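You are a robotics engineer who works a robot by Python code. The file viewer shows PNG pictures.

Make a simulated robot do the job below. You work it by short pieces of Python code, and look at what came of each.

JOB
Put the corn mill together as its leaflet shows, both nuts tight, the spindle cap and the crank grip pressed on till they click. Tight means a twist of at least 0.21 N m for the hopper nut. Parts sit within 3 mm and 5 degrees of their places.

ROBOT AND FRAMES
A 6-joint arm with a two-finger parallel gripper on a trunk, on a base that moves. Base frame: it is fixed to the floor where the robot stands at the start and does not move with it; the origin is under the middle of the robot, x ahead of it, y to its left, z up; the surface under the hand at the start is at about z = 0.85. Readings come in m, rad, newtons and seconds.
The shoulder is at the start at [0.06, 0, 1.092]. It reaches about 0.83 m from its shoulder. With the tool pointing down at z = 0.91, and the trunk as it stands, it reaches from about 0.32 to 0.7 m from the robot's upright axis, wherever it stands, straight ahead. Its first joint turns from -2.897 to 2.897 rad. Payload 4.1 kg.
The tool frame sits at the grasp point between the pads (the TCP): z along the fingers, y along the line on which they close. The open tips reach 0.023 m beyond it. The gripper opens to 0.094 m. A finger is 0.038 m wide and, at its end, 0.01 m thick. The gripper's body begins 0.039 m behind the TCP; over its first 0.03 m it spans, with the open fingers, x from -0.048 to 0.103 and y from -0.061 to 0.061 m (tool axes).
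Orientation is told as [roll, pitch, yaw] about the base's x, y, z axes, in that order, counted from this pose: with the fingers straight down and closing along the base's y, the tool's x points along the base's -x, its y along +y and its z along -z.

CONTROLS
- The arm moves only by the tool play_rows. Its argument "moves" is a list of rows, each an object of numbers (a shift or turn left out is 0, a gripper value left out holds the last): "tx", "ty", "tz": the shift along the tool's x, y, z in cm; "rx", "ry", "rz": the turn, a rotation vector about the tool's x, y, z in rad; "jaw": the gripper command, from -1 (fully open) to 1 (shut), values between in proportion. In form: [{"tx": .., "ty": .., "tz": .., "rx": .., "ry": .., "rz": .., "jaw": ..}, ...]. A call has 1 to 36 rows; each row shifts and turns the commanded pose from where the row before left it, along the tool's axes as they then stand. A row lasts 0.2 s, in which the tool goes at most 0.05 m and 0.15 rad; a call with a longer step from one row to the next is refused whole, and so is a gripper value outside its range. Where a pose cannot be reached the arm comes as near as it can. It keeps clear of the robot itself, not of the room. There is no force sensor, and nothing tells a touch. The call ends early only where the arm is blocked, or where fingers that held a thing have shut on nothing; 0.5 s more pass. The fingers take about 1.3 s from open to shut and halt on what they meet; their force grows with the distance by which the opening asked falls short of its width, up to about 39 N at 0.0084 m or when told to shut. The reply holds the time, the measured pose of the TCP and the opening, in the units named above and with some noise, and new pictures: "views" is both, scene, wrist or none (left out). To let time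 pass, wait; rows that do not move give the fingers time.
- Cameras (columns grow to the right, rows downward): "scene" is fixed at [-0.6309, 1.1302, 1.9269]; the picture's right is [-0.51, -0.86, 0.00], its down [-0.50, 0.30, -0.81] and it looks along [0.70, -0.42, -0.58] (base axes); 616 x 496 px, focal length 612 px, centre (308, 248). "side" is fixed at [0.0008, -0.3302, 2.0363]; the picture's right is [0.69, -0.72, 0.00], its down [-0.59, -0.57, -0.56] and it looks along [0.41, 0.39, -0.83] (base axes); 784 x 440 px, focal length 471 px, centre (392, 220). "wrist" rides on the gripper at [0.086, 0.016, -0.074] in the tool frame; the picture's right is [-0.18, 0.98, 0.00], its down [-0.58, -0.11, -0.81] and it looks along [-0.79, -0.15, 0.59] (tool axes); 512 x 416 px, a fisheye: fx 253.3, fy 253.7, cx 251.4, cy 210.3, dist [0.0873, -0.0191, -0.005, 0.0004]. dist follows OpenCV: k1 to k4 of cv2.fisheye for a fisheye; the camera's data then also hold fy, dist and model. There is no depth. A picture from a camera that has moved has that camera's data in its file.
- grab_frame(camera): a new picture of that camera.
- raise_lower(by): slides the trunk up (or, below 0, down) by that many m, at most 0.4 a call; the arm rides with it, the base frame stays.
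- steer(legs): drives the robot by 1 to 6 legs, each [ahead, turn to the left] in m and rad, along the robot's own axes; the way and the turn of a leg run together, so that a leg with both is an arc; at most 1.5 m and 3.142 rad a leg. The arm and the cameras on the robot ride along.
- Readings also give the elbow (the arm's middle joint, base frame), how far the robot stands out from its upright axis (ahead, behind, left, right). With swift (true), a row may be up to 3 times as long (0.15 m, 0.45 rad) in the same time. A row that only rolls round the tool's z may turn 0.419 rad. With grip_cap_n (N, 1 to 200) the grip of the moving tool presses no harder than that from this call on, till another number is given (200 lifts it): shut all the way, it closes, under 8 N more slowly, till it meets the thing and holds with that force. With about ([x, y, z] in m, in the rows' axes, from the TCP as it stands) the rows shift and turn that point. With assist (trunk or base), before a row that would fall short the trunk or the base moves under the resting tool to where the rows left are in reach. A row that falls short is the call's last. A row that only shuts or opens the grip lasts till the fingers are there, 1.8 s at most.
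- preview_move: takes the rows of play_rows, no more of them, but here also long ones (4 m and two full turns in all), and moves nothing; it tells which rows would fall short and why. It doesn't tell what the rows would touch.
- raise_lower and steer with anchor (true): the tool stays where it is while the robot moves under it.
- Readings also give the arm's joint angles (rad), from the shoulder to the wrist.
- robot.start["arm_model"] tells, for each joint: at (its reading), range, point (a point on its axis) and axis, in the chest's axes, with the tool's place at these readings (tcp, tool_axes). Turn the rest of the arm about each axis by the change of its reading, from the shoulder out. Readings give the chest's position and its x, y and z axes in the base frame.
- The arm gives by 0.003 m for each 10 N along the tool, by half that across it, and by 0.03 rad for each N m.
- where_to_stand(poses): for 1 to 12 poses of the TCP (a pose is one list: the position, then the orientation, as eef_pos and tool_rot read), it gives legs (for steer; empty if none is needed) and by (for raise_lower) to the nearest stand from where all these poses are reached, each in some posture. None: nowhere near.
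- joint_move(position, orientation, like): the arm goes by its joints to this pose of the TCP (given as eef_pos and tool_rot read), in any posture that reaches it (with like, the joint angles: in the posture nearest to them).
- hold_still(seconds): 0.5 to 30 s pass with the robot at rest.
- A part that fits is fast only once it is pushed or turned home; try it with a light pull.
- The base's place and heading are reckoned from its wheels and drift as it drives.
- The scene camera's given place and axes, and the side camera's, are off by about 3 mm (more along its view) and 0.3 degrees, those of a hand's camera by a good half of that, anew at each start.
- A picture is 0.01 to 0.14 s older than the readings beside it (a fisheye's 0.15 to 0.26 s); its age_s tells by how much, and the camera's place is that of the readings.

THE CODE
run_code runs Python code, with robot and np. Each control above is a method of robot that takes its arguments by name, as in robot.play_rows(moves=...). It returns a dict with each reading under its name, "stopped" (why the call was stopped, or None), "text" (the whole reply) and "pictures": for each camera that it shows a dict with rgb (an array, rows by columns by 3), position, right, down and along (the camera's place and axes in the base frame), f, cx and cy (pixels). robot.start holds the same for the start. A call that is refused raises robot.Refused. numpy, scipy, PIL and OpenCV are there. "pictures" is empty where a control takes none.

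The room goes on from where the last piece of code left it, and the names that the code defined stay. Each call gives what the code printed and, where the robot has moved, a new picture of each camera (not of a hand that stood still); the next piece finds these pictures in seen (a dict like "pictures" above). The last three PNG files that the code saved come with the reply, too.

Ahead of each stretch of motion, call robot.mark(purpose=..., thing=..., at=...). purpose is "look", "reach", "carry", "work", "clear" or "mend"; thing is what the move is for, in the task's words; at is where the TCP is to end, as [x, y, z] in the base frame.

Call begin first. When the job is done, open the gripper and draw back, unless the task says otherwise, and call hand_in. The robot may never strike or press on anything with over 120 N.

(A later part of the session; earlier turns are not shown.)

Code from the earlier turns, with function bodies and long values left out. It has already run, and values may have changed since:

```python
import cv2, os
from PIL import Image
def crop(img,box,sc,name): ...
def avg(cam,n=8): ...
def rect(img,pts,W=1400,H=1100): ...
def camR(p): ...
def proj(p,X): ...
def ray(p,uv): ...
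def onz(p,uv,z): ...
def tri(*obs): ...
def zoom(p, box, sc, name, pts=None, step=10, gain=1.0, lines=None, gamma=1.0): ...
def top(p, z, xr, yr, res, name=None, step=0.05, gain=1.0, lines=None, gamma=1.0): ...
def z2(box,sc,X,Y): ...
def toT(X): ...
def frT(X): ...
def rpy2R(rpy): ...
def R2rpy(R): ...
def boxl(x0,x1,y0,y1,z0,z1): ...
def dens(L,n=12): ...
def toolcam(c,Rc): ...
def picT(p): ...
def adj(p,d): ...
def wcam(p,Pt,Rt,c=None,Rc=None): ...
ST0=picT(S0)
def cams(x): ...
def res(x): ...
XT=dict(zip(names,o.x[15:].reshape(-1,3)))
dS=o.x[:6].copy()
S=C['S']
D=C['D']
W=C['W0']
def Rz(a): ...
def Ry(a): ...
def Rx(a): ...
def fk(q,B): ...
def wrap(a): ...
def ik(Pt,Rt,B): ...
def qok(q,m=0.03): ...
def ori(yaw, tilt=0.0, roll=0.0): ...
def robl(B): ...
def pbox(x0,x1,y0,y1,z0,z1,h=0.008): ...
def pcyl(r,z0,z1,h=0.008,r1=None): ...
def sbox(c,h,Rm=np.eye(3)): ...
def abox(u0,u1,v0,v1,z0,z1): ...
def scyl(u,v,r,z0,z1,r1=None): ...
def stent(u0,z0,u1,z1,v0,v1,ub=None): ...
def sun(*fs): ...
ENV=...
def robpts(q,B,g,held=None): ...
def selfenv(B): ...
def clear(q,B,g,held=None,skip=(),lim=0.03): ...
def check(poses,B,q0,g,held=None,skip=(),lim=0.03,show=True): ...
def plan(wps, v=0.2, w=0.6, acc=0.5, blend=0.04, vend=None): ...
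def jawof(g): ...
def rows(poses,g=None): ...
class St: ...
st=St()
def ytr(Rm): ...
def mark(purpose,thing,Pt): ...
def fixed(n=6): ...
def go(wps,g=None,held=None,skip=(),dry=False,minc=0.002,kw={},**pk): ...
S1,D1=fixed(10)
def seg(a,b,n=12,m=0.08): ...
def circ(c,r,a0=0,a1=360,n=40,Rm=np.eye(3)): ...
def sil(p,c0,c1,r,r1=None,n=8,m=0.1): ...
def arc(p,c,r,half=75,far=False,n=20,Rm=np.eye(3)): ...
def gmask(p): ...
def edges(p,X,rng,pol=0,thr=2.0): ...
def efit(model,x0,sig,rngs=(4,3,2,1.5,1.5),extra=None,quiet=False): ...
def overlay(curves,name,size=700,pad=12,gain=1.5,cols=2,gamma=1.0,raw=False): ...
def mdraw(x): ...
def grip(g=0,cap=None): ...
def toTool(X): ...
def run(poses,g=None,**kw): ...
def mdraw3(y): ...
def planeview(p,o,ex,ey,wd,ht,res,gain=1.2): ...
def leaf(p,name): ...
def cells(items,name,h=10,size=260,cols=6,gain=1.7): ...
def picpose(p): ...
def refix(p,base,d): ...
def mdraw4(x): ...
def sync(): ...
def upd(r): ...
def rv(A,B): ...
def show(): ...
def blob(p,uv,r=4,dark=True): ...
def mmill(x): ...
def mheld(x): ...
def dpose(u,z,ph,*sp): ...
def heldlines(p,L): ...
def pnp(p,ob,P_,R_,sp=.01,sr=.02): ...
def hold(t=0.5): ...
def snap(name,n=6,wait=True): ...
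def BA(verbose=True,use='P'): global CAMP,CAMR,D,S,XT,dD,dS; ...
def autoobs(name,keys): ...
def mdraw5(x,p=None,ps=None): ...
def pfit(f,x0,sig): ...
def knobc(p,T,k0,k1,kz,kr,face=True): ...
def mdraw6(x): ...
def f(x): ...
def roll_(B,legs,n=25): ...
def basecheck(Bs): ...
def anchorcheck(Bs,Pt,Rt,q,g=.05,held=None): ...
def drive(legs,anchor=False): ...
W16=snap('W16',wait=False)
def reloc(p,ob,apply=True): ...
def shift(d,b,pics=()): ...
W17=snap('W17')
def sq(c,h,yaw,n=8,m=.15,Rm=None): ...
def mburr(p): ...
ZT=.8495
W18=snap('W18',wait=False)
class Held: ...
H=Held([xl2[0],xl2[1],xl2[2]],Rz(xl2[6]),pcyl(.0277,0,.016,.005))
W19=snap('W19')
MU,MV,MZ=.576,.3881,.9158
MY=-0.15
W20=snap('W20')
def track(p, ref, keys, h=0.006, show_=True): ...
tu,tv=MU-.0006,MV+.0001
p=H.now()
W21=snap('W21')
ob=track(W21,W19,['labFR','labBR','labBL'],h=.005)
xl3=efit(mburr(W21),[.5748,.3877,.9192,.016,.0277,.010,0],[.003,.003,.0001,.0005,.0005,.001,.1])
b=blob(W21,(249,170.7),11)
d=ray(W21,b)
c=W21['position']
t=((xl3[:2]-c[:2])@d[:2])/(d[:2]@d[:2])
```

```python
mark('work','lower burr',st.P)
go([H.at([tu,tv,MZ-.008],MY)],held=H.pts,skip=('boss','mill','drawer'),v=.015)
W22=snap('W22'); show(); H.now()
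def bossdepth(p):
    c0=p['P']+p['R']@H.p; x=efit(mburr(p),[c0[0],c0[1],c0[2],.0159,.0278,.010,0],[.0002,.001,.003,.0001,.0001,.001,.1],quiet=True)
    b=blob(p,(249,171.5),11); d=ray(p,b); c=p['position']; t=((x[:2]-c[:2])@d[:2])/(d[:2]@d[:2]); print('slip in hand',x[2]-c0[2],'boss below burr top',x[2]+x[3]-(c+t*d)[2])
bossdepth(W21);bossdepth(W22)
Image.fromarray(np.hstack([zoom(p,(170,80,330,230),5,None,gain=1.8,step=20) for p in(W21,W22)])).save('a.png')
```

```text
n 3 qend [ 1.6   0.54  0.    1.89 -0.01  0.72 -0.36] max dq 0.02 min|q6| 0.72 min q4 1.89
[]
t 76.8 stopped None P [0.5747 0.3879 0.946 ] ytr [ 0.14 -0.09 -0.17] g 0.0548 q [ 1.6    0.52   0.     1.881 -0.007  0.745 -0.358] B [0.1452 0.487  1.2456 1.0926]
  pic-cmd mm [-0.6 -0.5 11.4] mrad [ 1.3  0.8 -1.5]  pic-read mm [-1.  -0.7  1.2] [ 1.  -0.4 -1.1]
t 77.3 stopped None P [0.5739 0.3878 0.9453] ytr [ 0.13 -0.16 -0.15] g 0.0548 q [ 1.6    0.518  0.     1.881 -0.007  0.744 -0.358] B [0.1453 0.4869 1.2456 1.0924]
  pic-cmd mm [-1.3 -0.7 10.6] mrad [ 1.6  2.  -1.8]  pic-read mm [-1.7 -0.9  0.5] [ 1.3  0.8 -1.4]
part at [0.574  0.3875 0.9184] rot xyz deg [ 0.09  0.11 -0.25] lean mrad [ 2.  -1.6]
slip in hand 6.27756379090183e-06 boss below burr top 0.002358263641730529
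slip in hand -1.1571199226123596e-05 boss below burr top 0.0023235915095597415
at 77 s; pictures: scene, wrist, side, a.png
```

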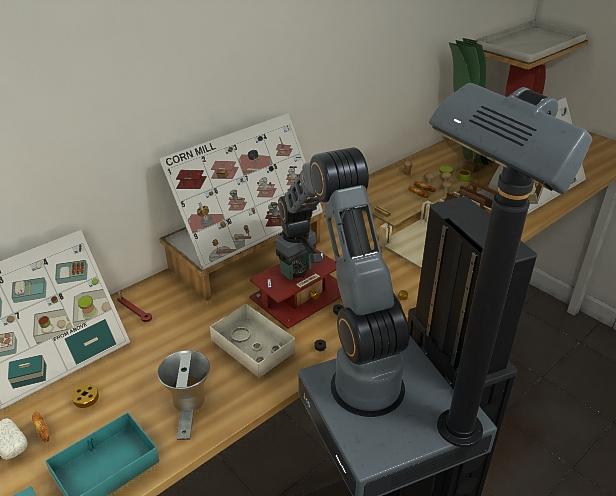

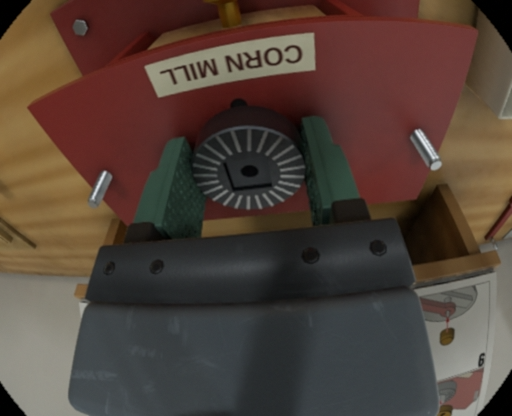

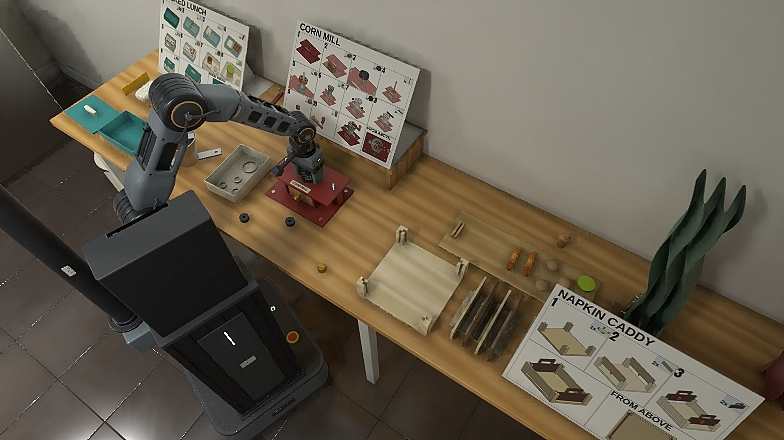

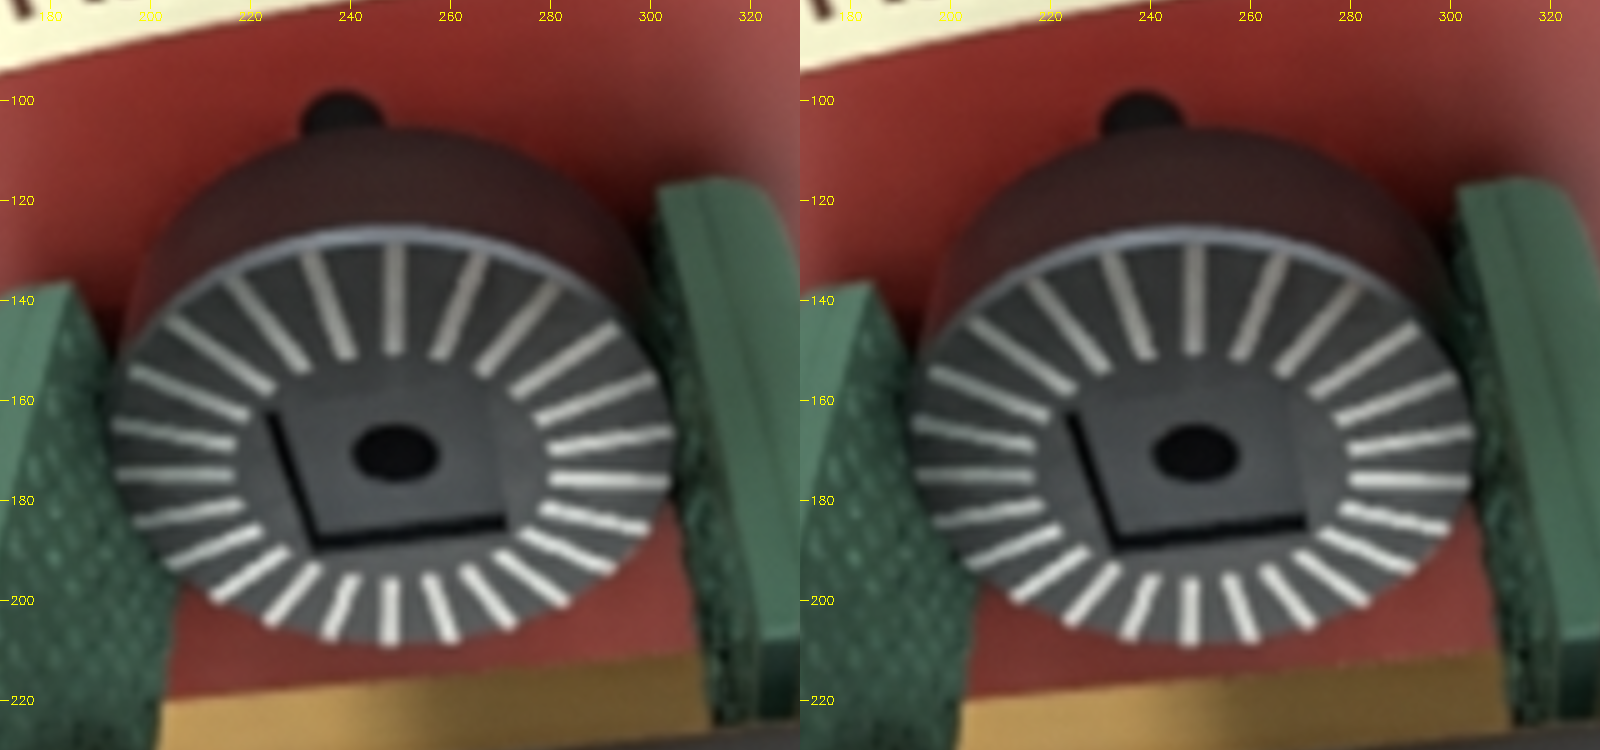

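```python
mark('clear','lower burr',[MU-.02,MV-.02,1.02])
go([(st.cP+[0,0,.0100],st.cR)],skip=('boss','mill','drawer'),v=.03); grip(.072); sync()
ENV['boss']=scyl(MU,MV,.028,MZ,.934)
go([([MU-.002,MV,.985],ori(0,0))],v=.1)
W23=snap('W23'); zoom(W23,(120,20,380,220),4,'c.png',gain=1.8,step=20)
S1=refix(S1,ST0,dS)
zoom(D,(600,155,760,345),6.5,'a.png',gain=2.6,gamma=.8)
Image.fromarray(np.hstack([zoom(p,(435,30,505,180),8,None,gain=2.6,gamma=.8) for p in(S1,S)])).save('b.png')
```

```text
n 3 qend [ 1.61  0.52  0.    1.89 -0.01  0.74 -0.36] max dq 0.03 min|q6| 0.71 min q4 1.89
[]
t 77.9 stopped None P [0.574  0.3877 0.9453] ytr [ 0.13 -0.17 -0.15] g 0.0548 q [ 1.6    0.513  0.     1.888 -0.007  0.744 -0.358] B [0.147  0.4869 1.2456 1.091 ]
  pic-cmd mm [-1.3 -0.7  0.6] mrad [ 1.6  2.2 -1.8]  pic-read mm [-1.7 -0.9  0.5] [ 1.3  1.  -1.4]
t 78.9 stopped None P [0.5762 0.3867 0.9457] ytr [ 0.2  -0.15 -0.19] g 0.0719 q [ 1.6    0.515  0.     1.885 -0.007  0.744 -0.36 ] B [0.1472 0.4866 1.2456 1.0915]
  pic-cmd mm [ 0.9 -1.8  1.1] mrad [ 0.9  1.8 -0.6]  pic-read mm [-0.4 -0.2  0.3] [ 0.6  0.7 -0.1]
n 4 qend [ 1.61  0.43  0.    1.88  0.    0.84 -0.36] max dq 0.05 min|q6| 0.75 min q4 1.88
[(('fing', 'mill'), (0.006, 0)), (('fing', 'boss'), (0.0065, 0)), (('fing', 'drawer'), (0.0195, 0))]
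t 79.9 stopped None P [0.574  0.3897 0.9829] ytr [ 0.19 -0.11 -0.24] g 0.0719 q [ 1.599  0.429  0.     1.88  -0.007  0.834 -0.358] B [0.1471 0.4867 1.2456 1.0915]
  pic-cmd mm [-0.   1.6 -2.1] mrad [-4.1  1.9  3.3]  pic-read mm [-0.3  0.8 -0.1] [-0.1 -0.1 -0.3]
at 80 s; pictures: scene, wrist, side, c.png, a.png, b.png
```

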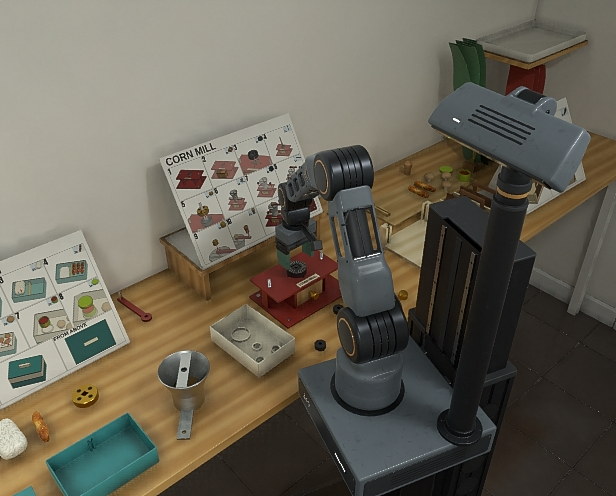

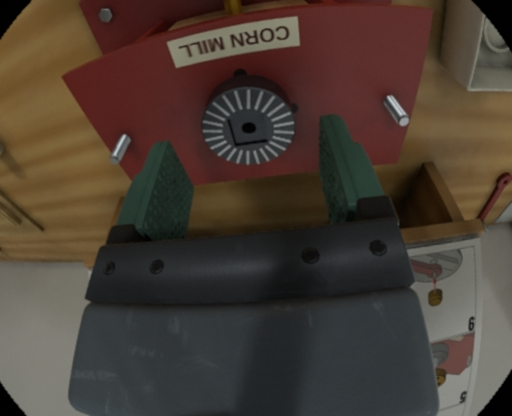

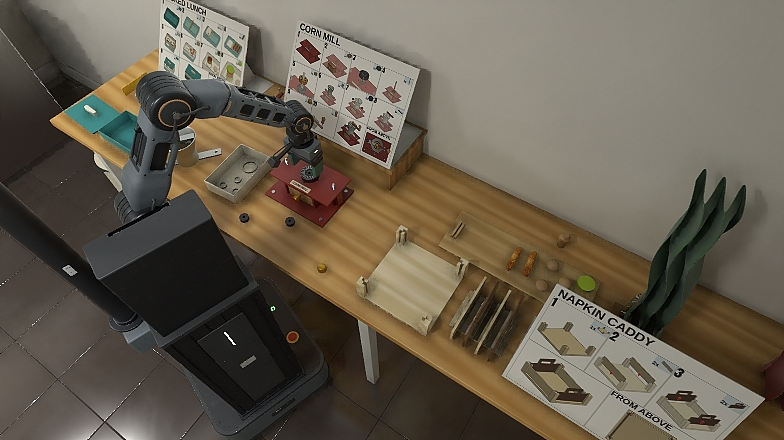

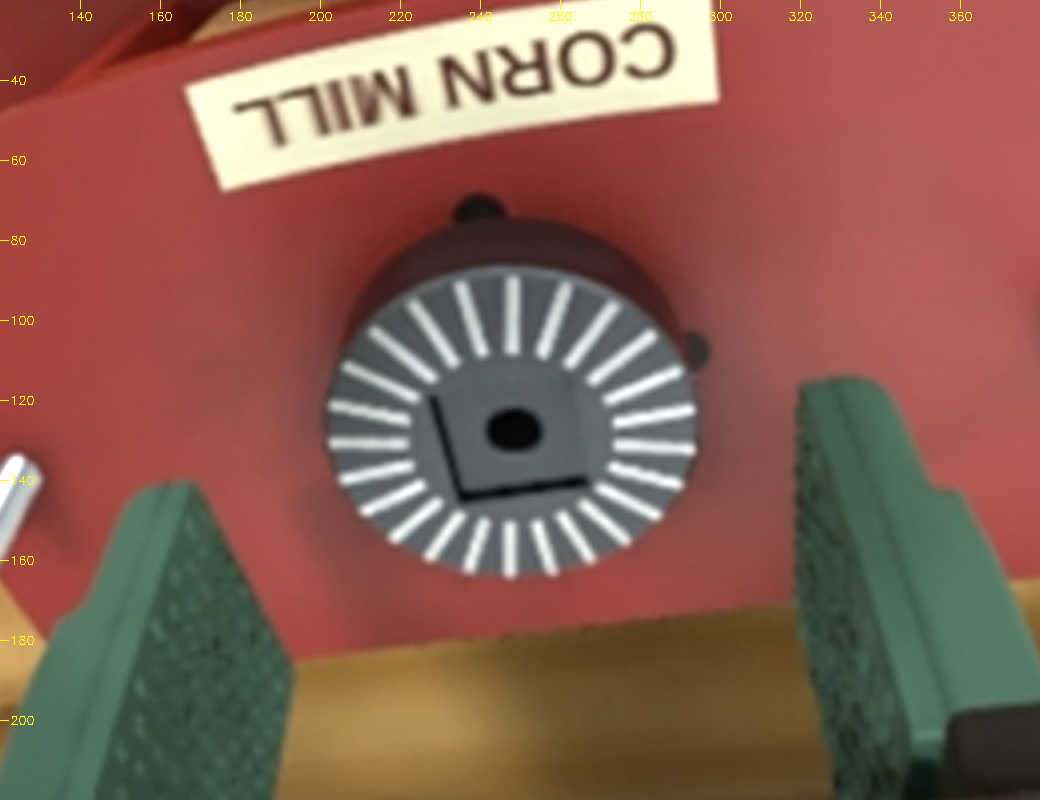

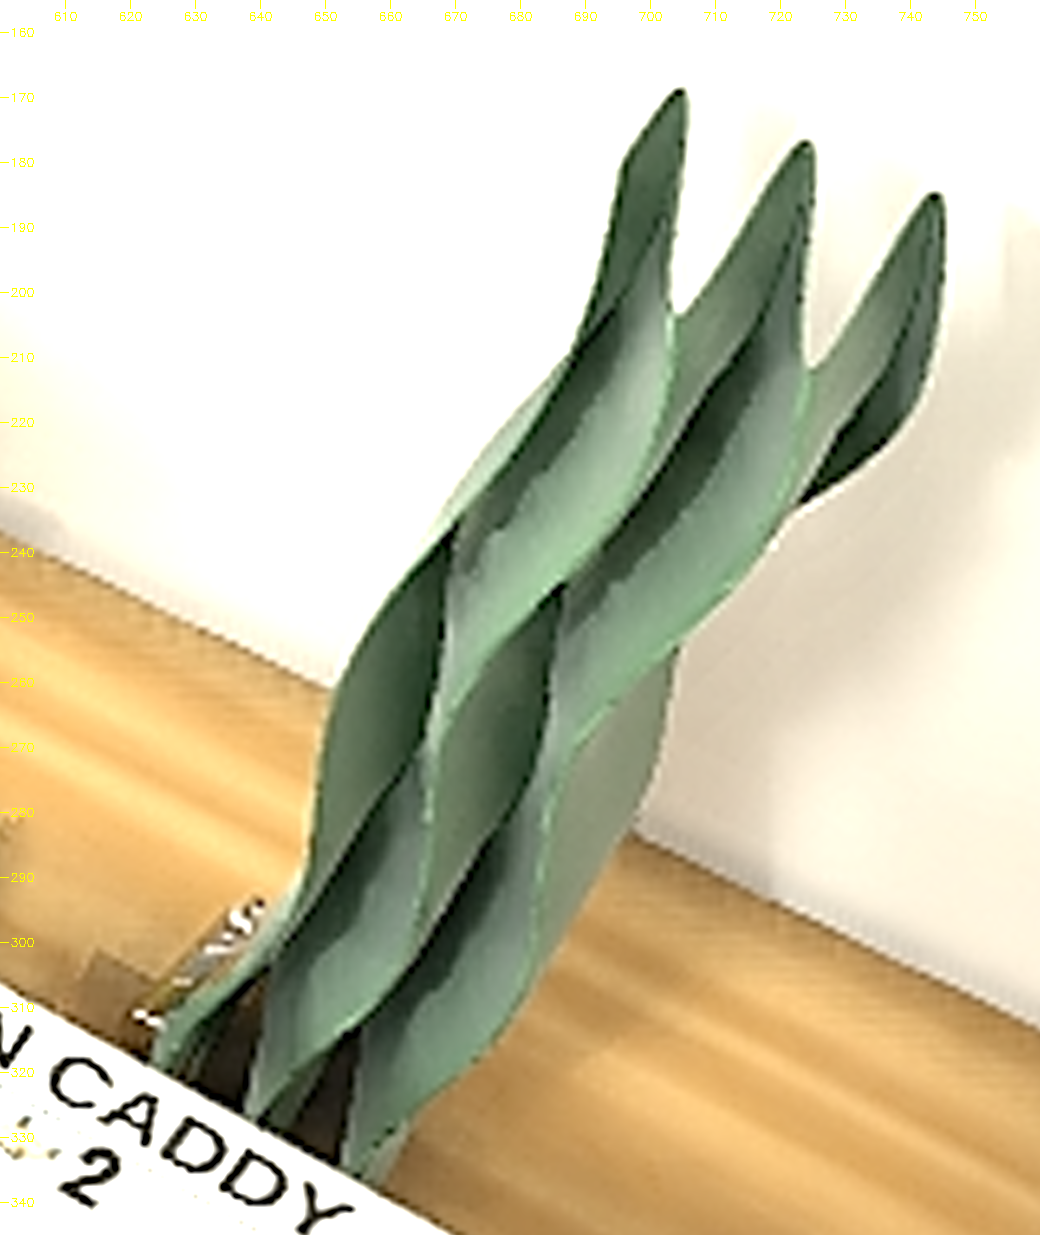

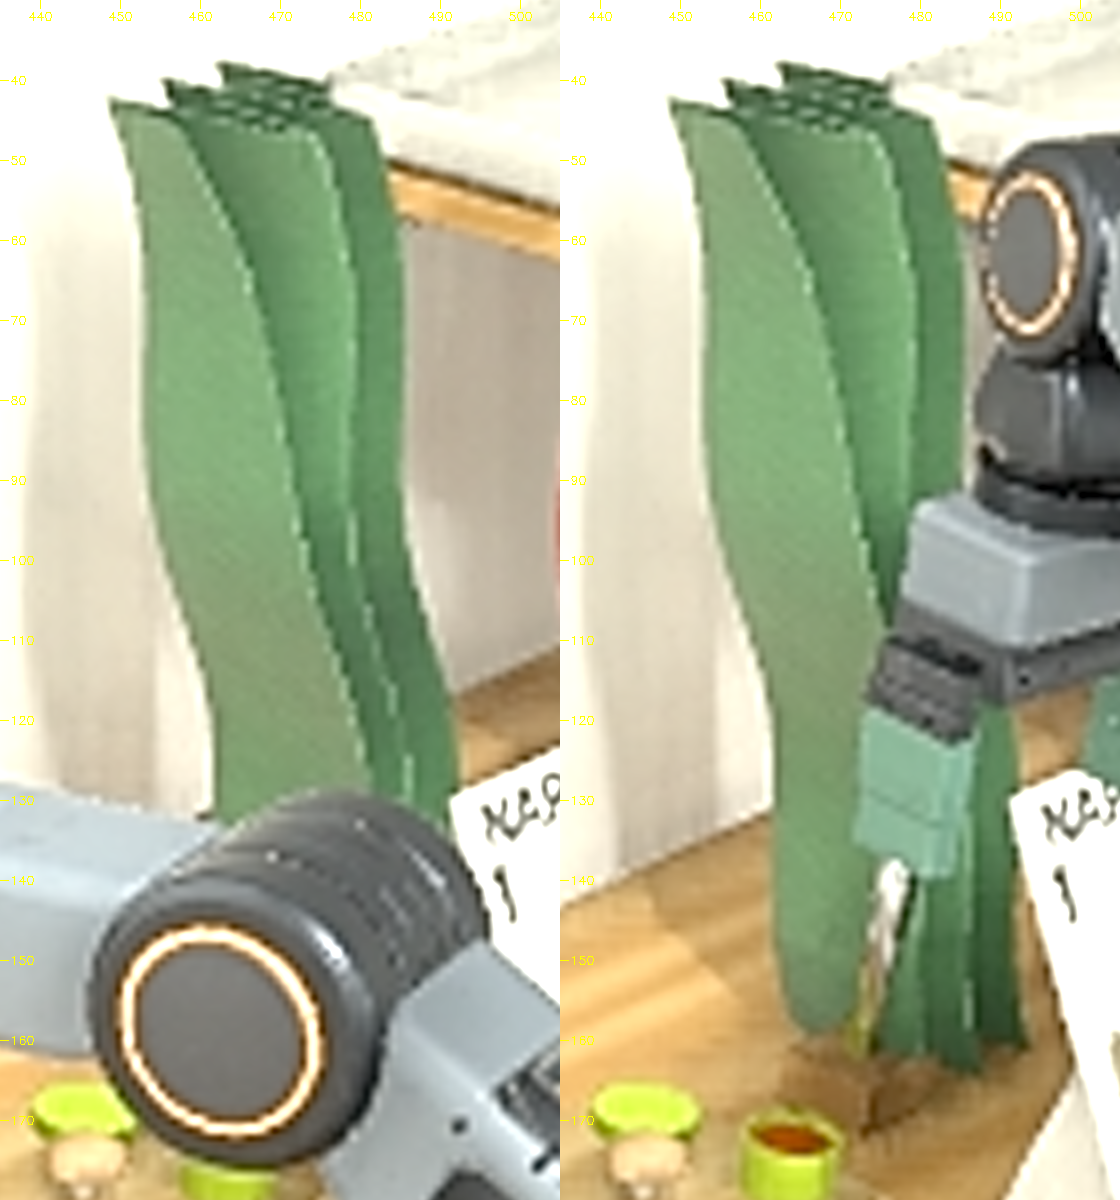

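```python
cs=dens([(457.5,44),(461.5,53),(465.5,62),(469,75),(471.5,90),(474,102),(477,113),(480,124),(481,135),(480.5,150),(480,162)],30)
for uv in [(695.5,180),(693.5,195),(689,208),(680,224),(669,237),(657,252),(650.5,265),(648.5,280),(646,293),(641,302),(632,311),(626,319)]:
    best=min((tri((D,uv),(S,tuple(c))) for c in cs),key=lambda a:np.abs(a[1]).sum()); print(uv,best[0],np.abs(best[1]).sum())
print('second sheet')
cs=dens([(474,46),(478,57),(479.5,70),(479,90),(480.5,105),(484,115),(486,128),(486,150),(486.5,164)],30)
for uv in [(703,204),(702,220),(692,238),(677,252),(667,268),(666,285),(662,305),(650,315),(639,327)]:
    best=min((tri((D,uv),(S,tuple(c))) for c in cs),key=lambda a:np.abs(a[1]).sum()); print(uv,best[0],np.abs(best[1]).sum())
print('spindle',tri((S,(472.7,161.5)),(D,(623,311))),tri((S,(477.3,137.5)),(D,(640,294))))
for uv in [(465,159),(480,162),(486.5,164),(493,161)]: print(uv,onz(S,uv,.85))
print('block',onz(S,(473,171.5),.85),onz(S,(462.5,166.5),.85),onz(S,(482,166),.85),tri((S,(464,160.5)),(D,(615.5,301))))
print('napkin back',onz(W,(192,130),.85), onz(S,(480,190),.85))
```

```text
(695.5, 180) [ 0.7866 -0.5153  1.2858] 0.2
(693.5, 195) [ 0.7758 -0.5288  1.2566] 0.0
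(689, 208) [ 0.7619 -0.5356  1.232 ] 0.2
(680, 224) [ 0.7446 -0.5393  1.1956] 0.1
(669, 237) [ 0.7276 -0.536   1.1638] 0.30000000000000004
(657, 252) [ 0.7084 -0.5337  1.124 ] 0.1
(650.5, 265) [ 0.6951 -0.5387  1.0892] 0.1
(648.5, 280) [ 0.6866 -0.5558  1.0464] 0.0
(646, 293) [ 0.6797 -0.5703  1.0054] 0.1
(641, 302) [ 0.6741 -0.5754  0.97  ] 0.0
(632, 311) [ 0.6659 -0.5734  0.9286] 0.0
(626, 319) [ 0.6615 -0.5758  0.8897] 0.1
second sheet
(703, 204) [ 0.7379 -0.5441  1.2796] 0.1
(702, 220) [ 0.7305 -0.5613  1.2465] 0.2
(692, 238) [ 0.7208 -0.5691  1.1971] 0.0
(677, 252) [ 0.7095 -0.5641  1.1505] 0.0
(667, 268) [ 0.699  -0.5695  1.1002] 0.30000000000000004
(666, 285) [ 0.6921 -0.5923  1.0513] 0.1
(662, 305) [ 0.6845 -0.6171  0.9831] 0.30000000000000004
(650, 315) [ 0.6714 -0.611   0.9413] 0.0
(639, 327) [ 0.6595 -0.611   0.8867] 0.1
spindle (array([ 0.6869, -0.5663,  0.872 ]), [array([-0.6, -0.5]), array([-0.3,  1. ])]) (array([ 0.6884, -0.5676,  0.9695]), [array([-1., -1.]), array([-0.5,  2. ])])
(465, 159) [ 0.7373 -0.5968  0.85  ]
(480, 162) [ 0.6852 -0.6191  0.85  ]
(486.5, 164) [ 0.6597 -0.624   0.85  ]
(493, 161) [ 0.6575 -0.6624  0.85  ]
block [ 0.6585 -0.5383  0.85  ] [ 0.7074 -0.541   0.85  ] [ 0.6616 -0.5983  0.85  ] (array([ 0.7043, -0.5394,  0.8766]), [array([-0., -0.]), array([-0.,  0.])])
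napkin back [ 0.5743 -0.3744  0.85  ] [ 0.5624 -0.4461  0.85  ]
at 80 s; pictures: none, as the robot has not moved
```

```python
PZ=np.array([.85,.89,.97,1.005,1.046,1.089,1.124,1.2,1.257,1.29]);PV=np.array([-.578,-.575,-.575,-.570,-.556,-.539,-.533,-.536,-.527,-.513]);PU=np.array([.655,.658,.67,.678,.685,.693,.70,.72,.73,.737])
def fplant(X):
    z=X[:,2]; q=np.stack([np.maximum(np.interp(z,PZ,PU)-X[:,0],X[:,0]-.84),np.maximum(X[:,1]-np.interp(z,PZ,PV),-.7-X[:,1])*.95,z-1.29],1); return np.linalg.norm(np.maximum(q,0),axis=1)+np.minimum(q.max(1),0)
ENV['plant']=fplant; ENV['block']=abox(.658,.708,-.595,-.538,ZT,.877); ENV['napleaf']=stent(.368,ZT,.520,1.115,-.795,-.370,.58)
legs=[[-.215,0],[-.225,np.radians(25)],[-.53,0]]
Bs=roll_(st.B,legs); basecheck(Bs); BS=Bs[-1].copy(); BS[3]=1.155
for yaw,tilt in((-90,40),(-75,40),(-90,50)):
    Rg=ori(yaw,tilt); d=Rg[:,2]*[1,1,0]; d/=np.linalg.norm(d); G=np.array([.686,-.565,.95])-d*.022
    ps=plan([(np.array([.56,-.45,1.22]),ori(-75,25)),(G-d*.08+[-.01,0,.16],ori(yaw,35)),(G-d*.06+[0,0,.03],Rg),(G,Rg),(G+[0,0,.035],Rg)],blend=[.05,.03,.001])
    q0=ik(*ps[0],BS)[0]; print(yaw,tilt,q0); check(ps,BS,q0,.04)
```

```text
end [ 0.1134 -0.4657  1.6819  1.0915] 96.36478745639435 min leg/col/plat [0.0256 0.0419 0.0092] [58 75  0]
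-90 40 [ 1.6166  0.2202  0.      1.6698 -0.4609  1.1996  1.5328]
n 13 qend [ 1.72  1.02  0.    1.17 -0.81  1.08  1.98] max dq 0.14 min|q6| 1.06 min q4 1.16
[(('fing', 'plant'), (0.0012, 12)), (('bodyC', 'plant'), (0.0055, 12)), (('fore', 'napleaf'), (0.0196, 10)), (('body', 'plant'), (0.0219, 12)), (('flan', 'plant'), (0.0222, 12)), (('wrist', 'plant'), (0.0267, 12))]
-75 40 [ 1.6166  0.2202  0.      1.6698 -0.4609  1.1996  1.5328]
n 13 qend [ 1.73  0.91  0.    1.39 -0.95  0.85  1.91] max dq 0.1 min|q6| 0.82 min q4 1.37
[(('fing', 'plant'), (-0.0011, 10)), (('bodyC', 'plant'), (0.0065, 12)), (('fore', 'napleaf'), (0.0129, 10)), (('body', 'plant'), (0.0213, 12)), (('flan', 'plant'), (0.025, 12))]
-90 50 [ 1.6166  0.2202  0.      1.6698 -0.4609  1.1996  1.5328]
n 13 qend [ 1.68  1.06  0.    1.17 -0.99  1.17  2.1 ] max dq 0.14 min|q6| 1.15 min q4 1.14
[(('fing', 'plant'), (0.0001, 12)), (('fore', 'napleaf'), (0.011, 10)), (('bodyC', 'plant'), (0.0174, 12)), (('cam', 'food'), (0.0177, 10))]
at 80 s; pictures: none, as the robot has not moved
```

```python
def frombase(Bt,Pt,Rt,Bn=None):
    Bn=st.B if Bn is None else Bn; Rr=Rz(Bn[2]-Bt[2]); return Rr@(np.array(Pt)-[Bt[0],Bt[1],Bt[3]])+[Bn[0],Bn[1],Bn[3]],Rr@Rt
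sync(); mark('reach','spindle',[.686,-.543,.95])
go([frombase(BS,[.56,-.44,1.23],ori(-80,22))],g=.05)
upd(robot.raise_lower(by=0.063)); sync(); show()
legs=[[-.222,0],[-.225,np.radians(25)],[-.52,0]]
Bs=roll_(st.B,legs); basecheck(Bs)
w={}
for b in Bs[::4]:
    for k,d in clear(st.q,b,.05,lim=.06).items(): w[k]=min(w.get(k,1),round(d,3))
print(w); assert min(list(w.values())+[1])>.03
r=drive(legs); W24=snap('W24',wait=False); S24,D24=fixed(6)
zoom(W24,(0,0,512,416),3,'a.png',gain=1.5,step=20,pts=proj(W24,[XT[k] for k in XT]))
```

```text
n 19 qend [ 1.61  0.24  0.    1.61 -0.4   1.28  1.58] max dq 0.13 min|q6| 0.83 min q4 1.61
[(('fing', 'boss'), (0.0265, 0))]
t 84.3 stopped None P [0.5628 0.3195 1.1683] ytr [-105.4    21.79    0.43] g 0.05 q [ 1.609  0.239  0.     1.6   -0.393  1.278  1.58 ] B [0.1472 0.4867 1.2456 1.0915]
  pic-cmd mm [-0.1 -1.8  1.8] mrad [ 1.8 -7.7 -4.2]  pic-read mm [-0.5 -1.5  0.6] [-2.8 -1.6 -0.2]
t 85.6 stopped None P [0.5623 0.3186 1.2299] ytr [-105.33   21.86    0.45] g 0.05 q [ 1.609  0.239  0.     1.6   -0.394  1.278  1.576] B [0.1455 0.4862 1.2456 1.1547]
  pic-cmd mm [0. 0. 0.] mrad [0. 0. 0.]  pic-read mm [-0.1 -0.3 -1.3] [-5.6 -3.1 -1.1]
end [ 0.1084 -0.4629  1.6819  1.1547] 96.36478745639435 min leg/col/plat [0.0303 0.0469 0.011 ] [53 75  0]
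{}
time_s: 91.3
eef_pos: [0.6369, -0.331, 1.2306]
tool_rot: [0.006, -0.382, -1.204]
grip_width: 0.05
joint angles: [1.609, 0.239, 0.0, 1.602, -0.396, 1.278, 1.58]
elbow: [0.2922, -0.3573, 1.45]
trunk travel left (down, up): [-0.585, 0.005]
robot x, y, heading: [0.2043, -0.4425, 1.873]
stands out: [0.255, 0.264, 0.291, 0.497]
chest position: [0.2026, -0.4432, 1.1553]
chest axes: [[-0.2989, 0.9543, -0.0005], [-0.9543, -0.2989, 0.0], [-0.0001, 0.0005, 1.0]]
t 91.3 stopped None P [ 0.5576 -0.4566  1.2305] ytr [-79.78  21.94   0.39] g 0.05 q [ 1.609  0.239  0.     1.602 -0.396  1.278  1.58 ] B [ 0.1096 -0.4862  1.6856  1.1553]
  pic-cmd mm [0. 0. 0.] mrad [0. 0. 0.]  pic-read mm [ 0.4  0.8 -0.1] [-0.8 -0.9  0.3]
at 91 s; pictures: scene, wrist, side, a.png
```

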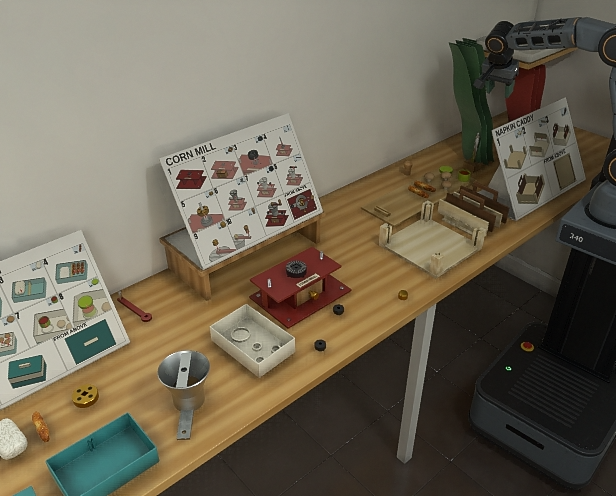

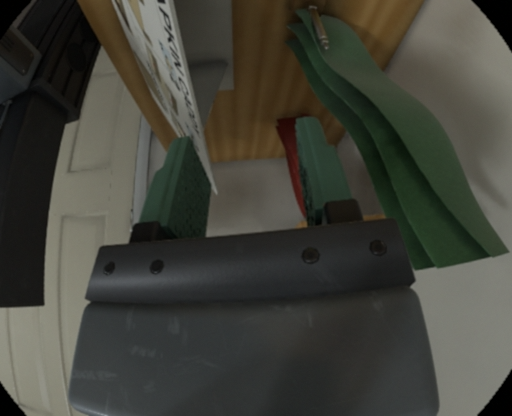

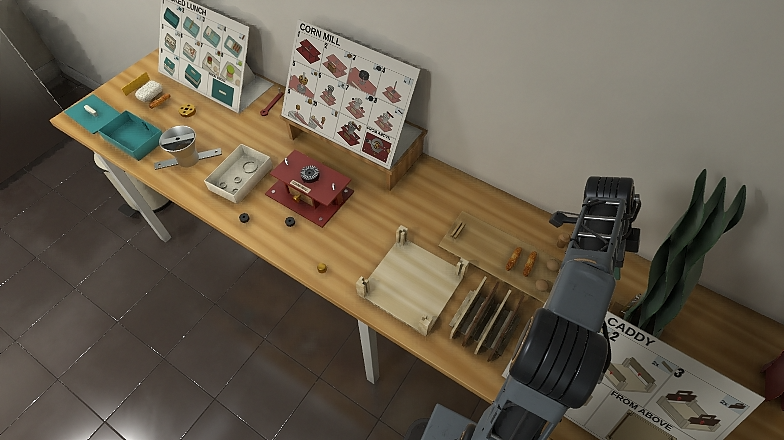

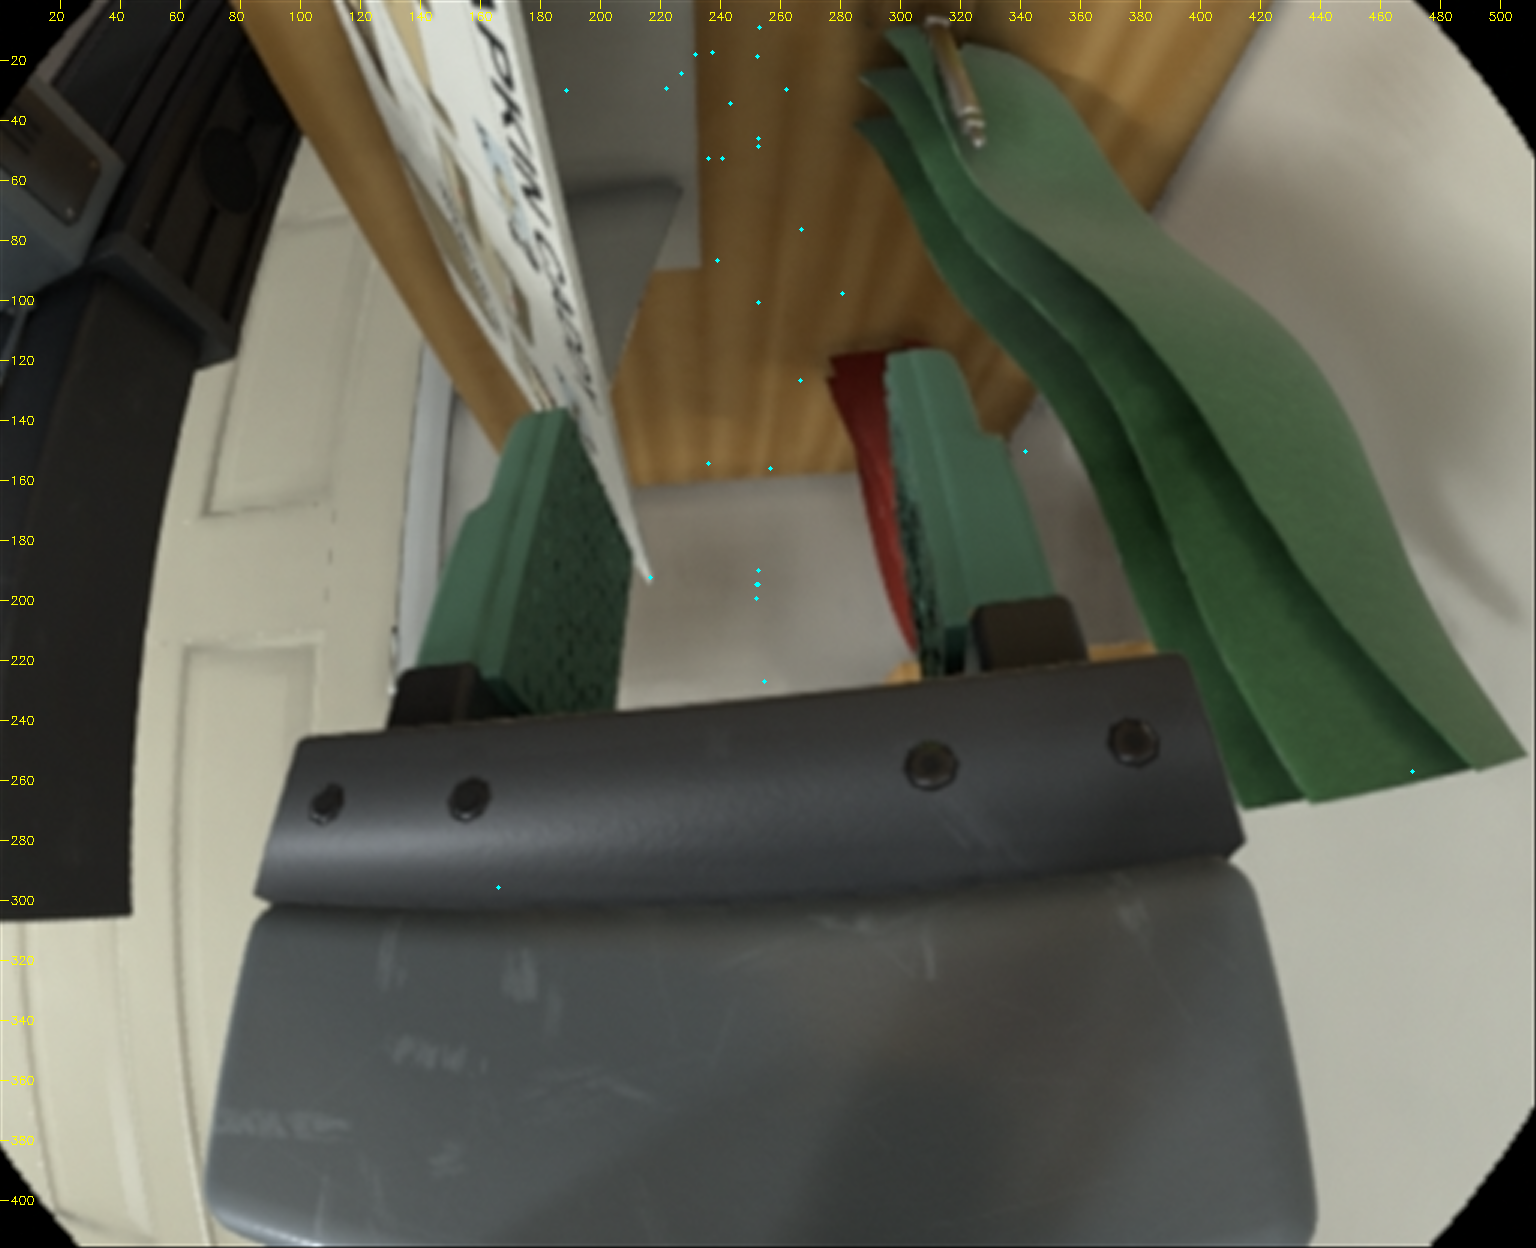

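```python
print(proj(W24,[XT['tip1'],XT['napTR'],[.6875,-.567,.9695],[.687,-.566,.874]]))
XT['sptop']=tri((S24,(477.6,135.5)),(D,(640.3,293.3)))[0]; XT['spbase']=tri((S,(472.7,161.5)),(D,(623,311)))[0]; print(XT['sptop'],XT['spbase'])
reloc(W24,{'tip1':(509.3,251.5),'napTR':(217,195),'spbase':(311.5,7)},apply=False)
Image.fromarray(np.hstack([zoom(W24,(280,0,350,70),10,None,gain=2.5),zoom(S24,(450,120,505,175),700/55,None,gain=2.5)[:700,:700]])).save('a.png')
GL=lambda g:boxl(-.019,.019,g/2,g/2+.01,-.03,.023)+boxl(-.019,.019,-g/2-.01,-g/2,-.03,.023)+boxl(-.025,.025,-.048,.048,-.085,-.039)
Image.fromarray(np.hstack([zoom(S24,(465,15,545,95),9,None,gain=2.2,lines=heldlines(S24,GL(.05))),zoom(D24,(545,165,665,285),6,None,gain=2.2,lines=heldlines(D24,GL(.05)))])).save('b.png')
```

```text
[[520.5547 249.5493]
 [216.5556 192.2637]
 [330.4691  31.6921]
 [315.1792  -4.1591]]
[ 0.6863 -0.5657  0.9777] [ 0.6869 -0.5663  0.872 ]
reloc [ 0.0025  0.0181 -0.005   0.0001  0.0013 -0.0008] res [-0.2  0.1  0.1  0.2  0.1 -3.6]
at 91 s; pictures: a.png, b.png
```

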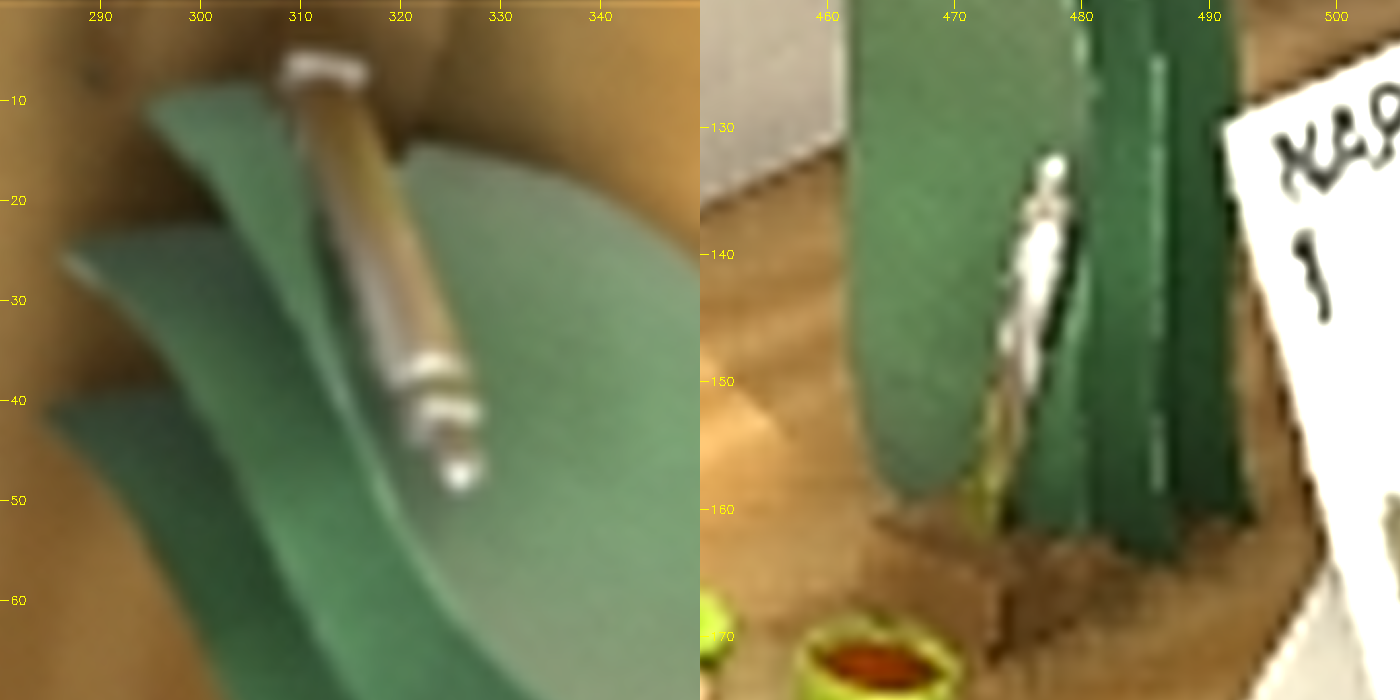

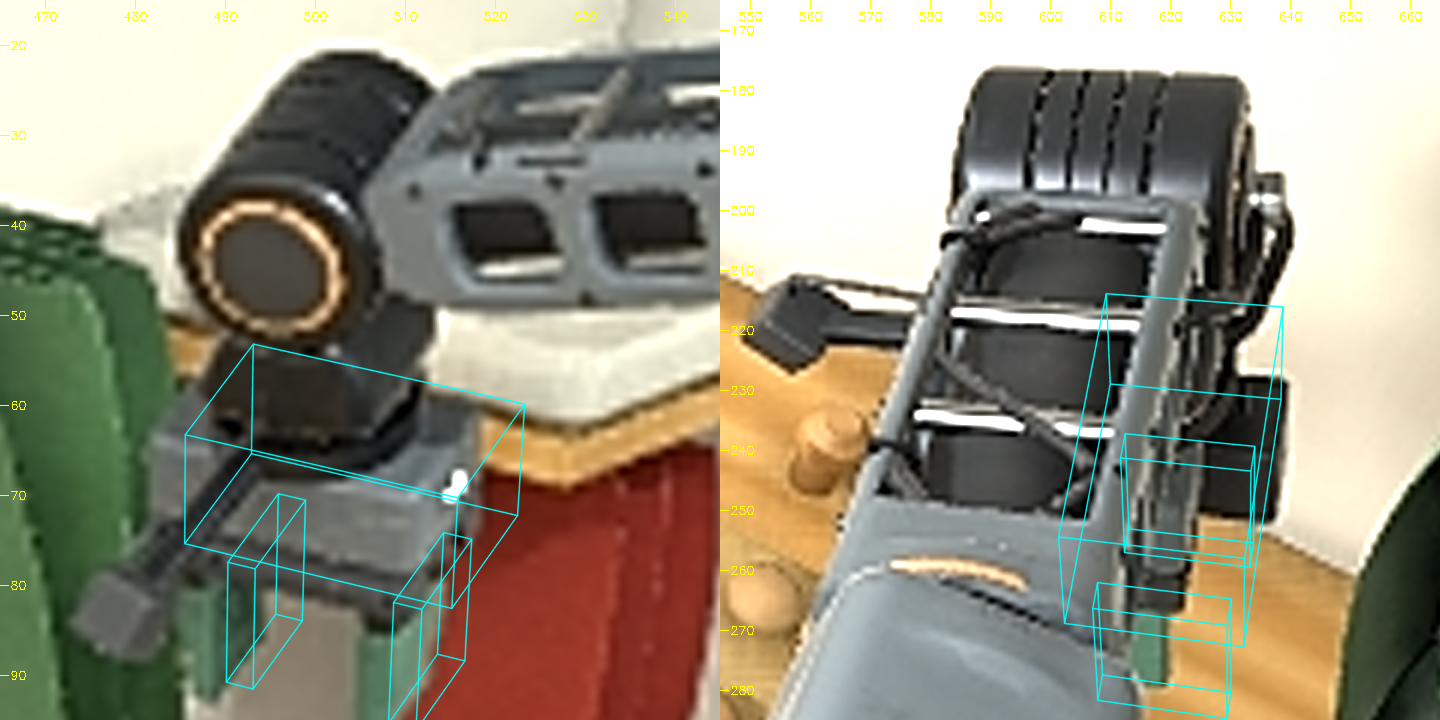

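```python
shift([.0025,.0188,-.005],st.B[:3]*[1,1,0],[W24]); sync()
ENV['spindle']=scyl(.6866,-.566,.007,.87,.992)
go([([.665,-.445,1.15],ori(-88,30)),([.683,-.468,1.015],ori(-90,34))],g=.06,v=.15,blend=.06)
W25=snap('W25'); show(); S25,D25=fixed(6)
zoom(W25,(0,0,512,300),3,'a.png',gain=2,step=20)
Image.fromarray(np.hstack([zoom(S25,(430,50,570,190),5,None,gain=2.2,lines=heldlines(S25,GL(.06))),zoom(D25,(530,200,670,340),5,None,gain=2.2,lines=heldlines(D25,GL(.06)))])).save('b.png')
```

```text
B [ 0.1121 -0.4674  1.6806  1.1553] P [ 0.5603 -0.44    1.2305]
n 12 qend [ 1.61  0.94  0.    1.19 -0.66  1.15  1.96] max dq 0.1 min|q6| 1.15 min q4 1.19
[]
t 94.1 stopped None P [ 0.6827 -0.4681  1.0132] ytr [-89.83  33.8    0.05] g 0.0597 q [ 1.616  0.942  0.     1.187 -0.656  1.148  1.951] B [ 0.1122 -0.4679  1.6806  1.1553]
  pic-cmd mm [-0.3 -0.1 -1.8] mrad [ 3.5 -0.7  3.4]  pic-read mm [-1.2  0.8  0.7] [ 2.1 -2.4  1.2]
t 94.6 stopped None P [ 0.6827 -0.468   1.0134] ytr [-89.82  33.78   0.05] g 0.0597 q [ 1.616  0.942  0.     1.187 -0.654  1.148  1.951] B [ 0.1123 -0.468   1.6806  1.1553]
  pic-cmd mm [-0.3 -0.  -1.6] mrad [ 3.9 -0.8  3.7]  pic-read mm [-1.2  1.   0.8] [-0.5 -1.6  0.9]
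at 95 s; pictures: scene, wrist, side, a.png, b.png
```

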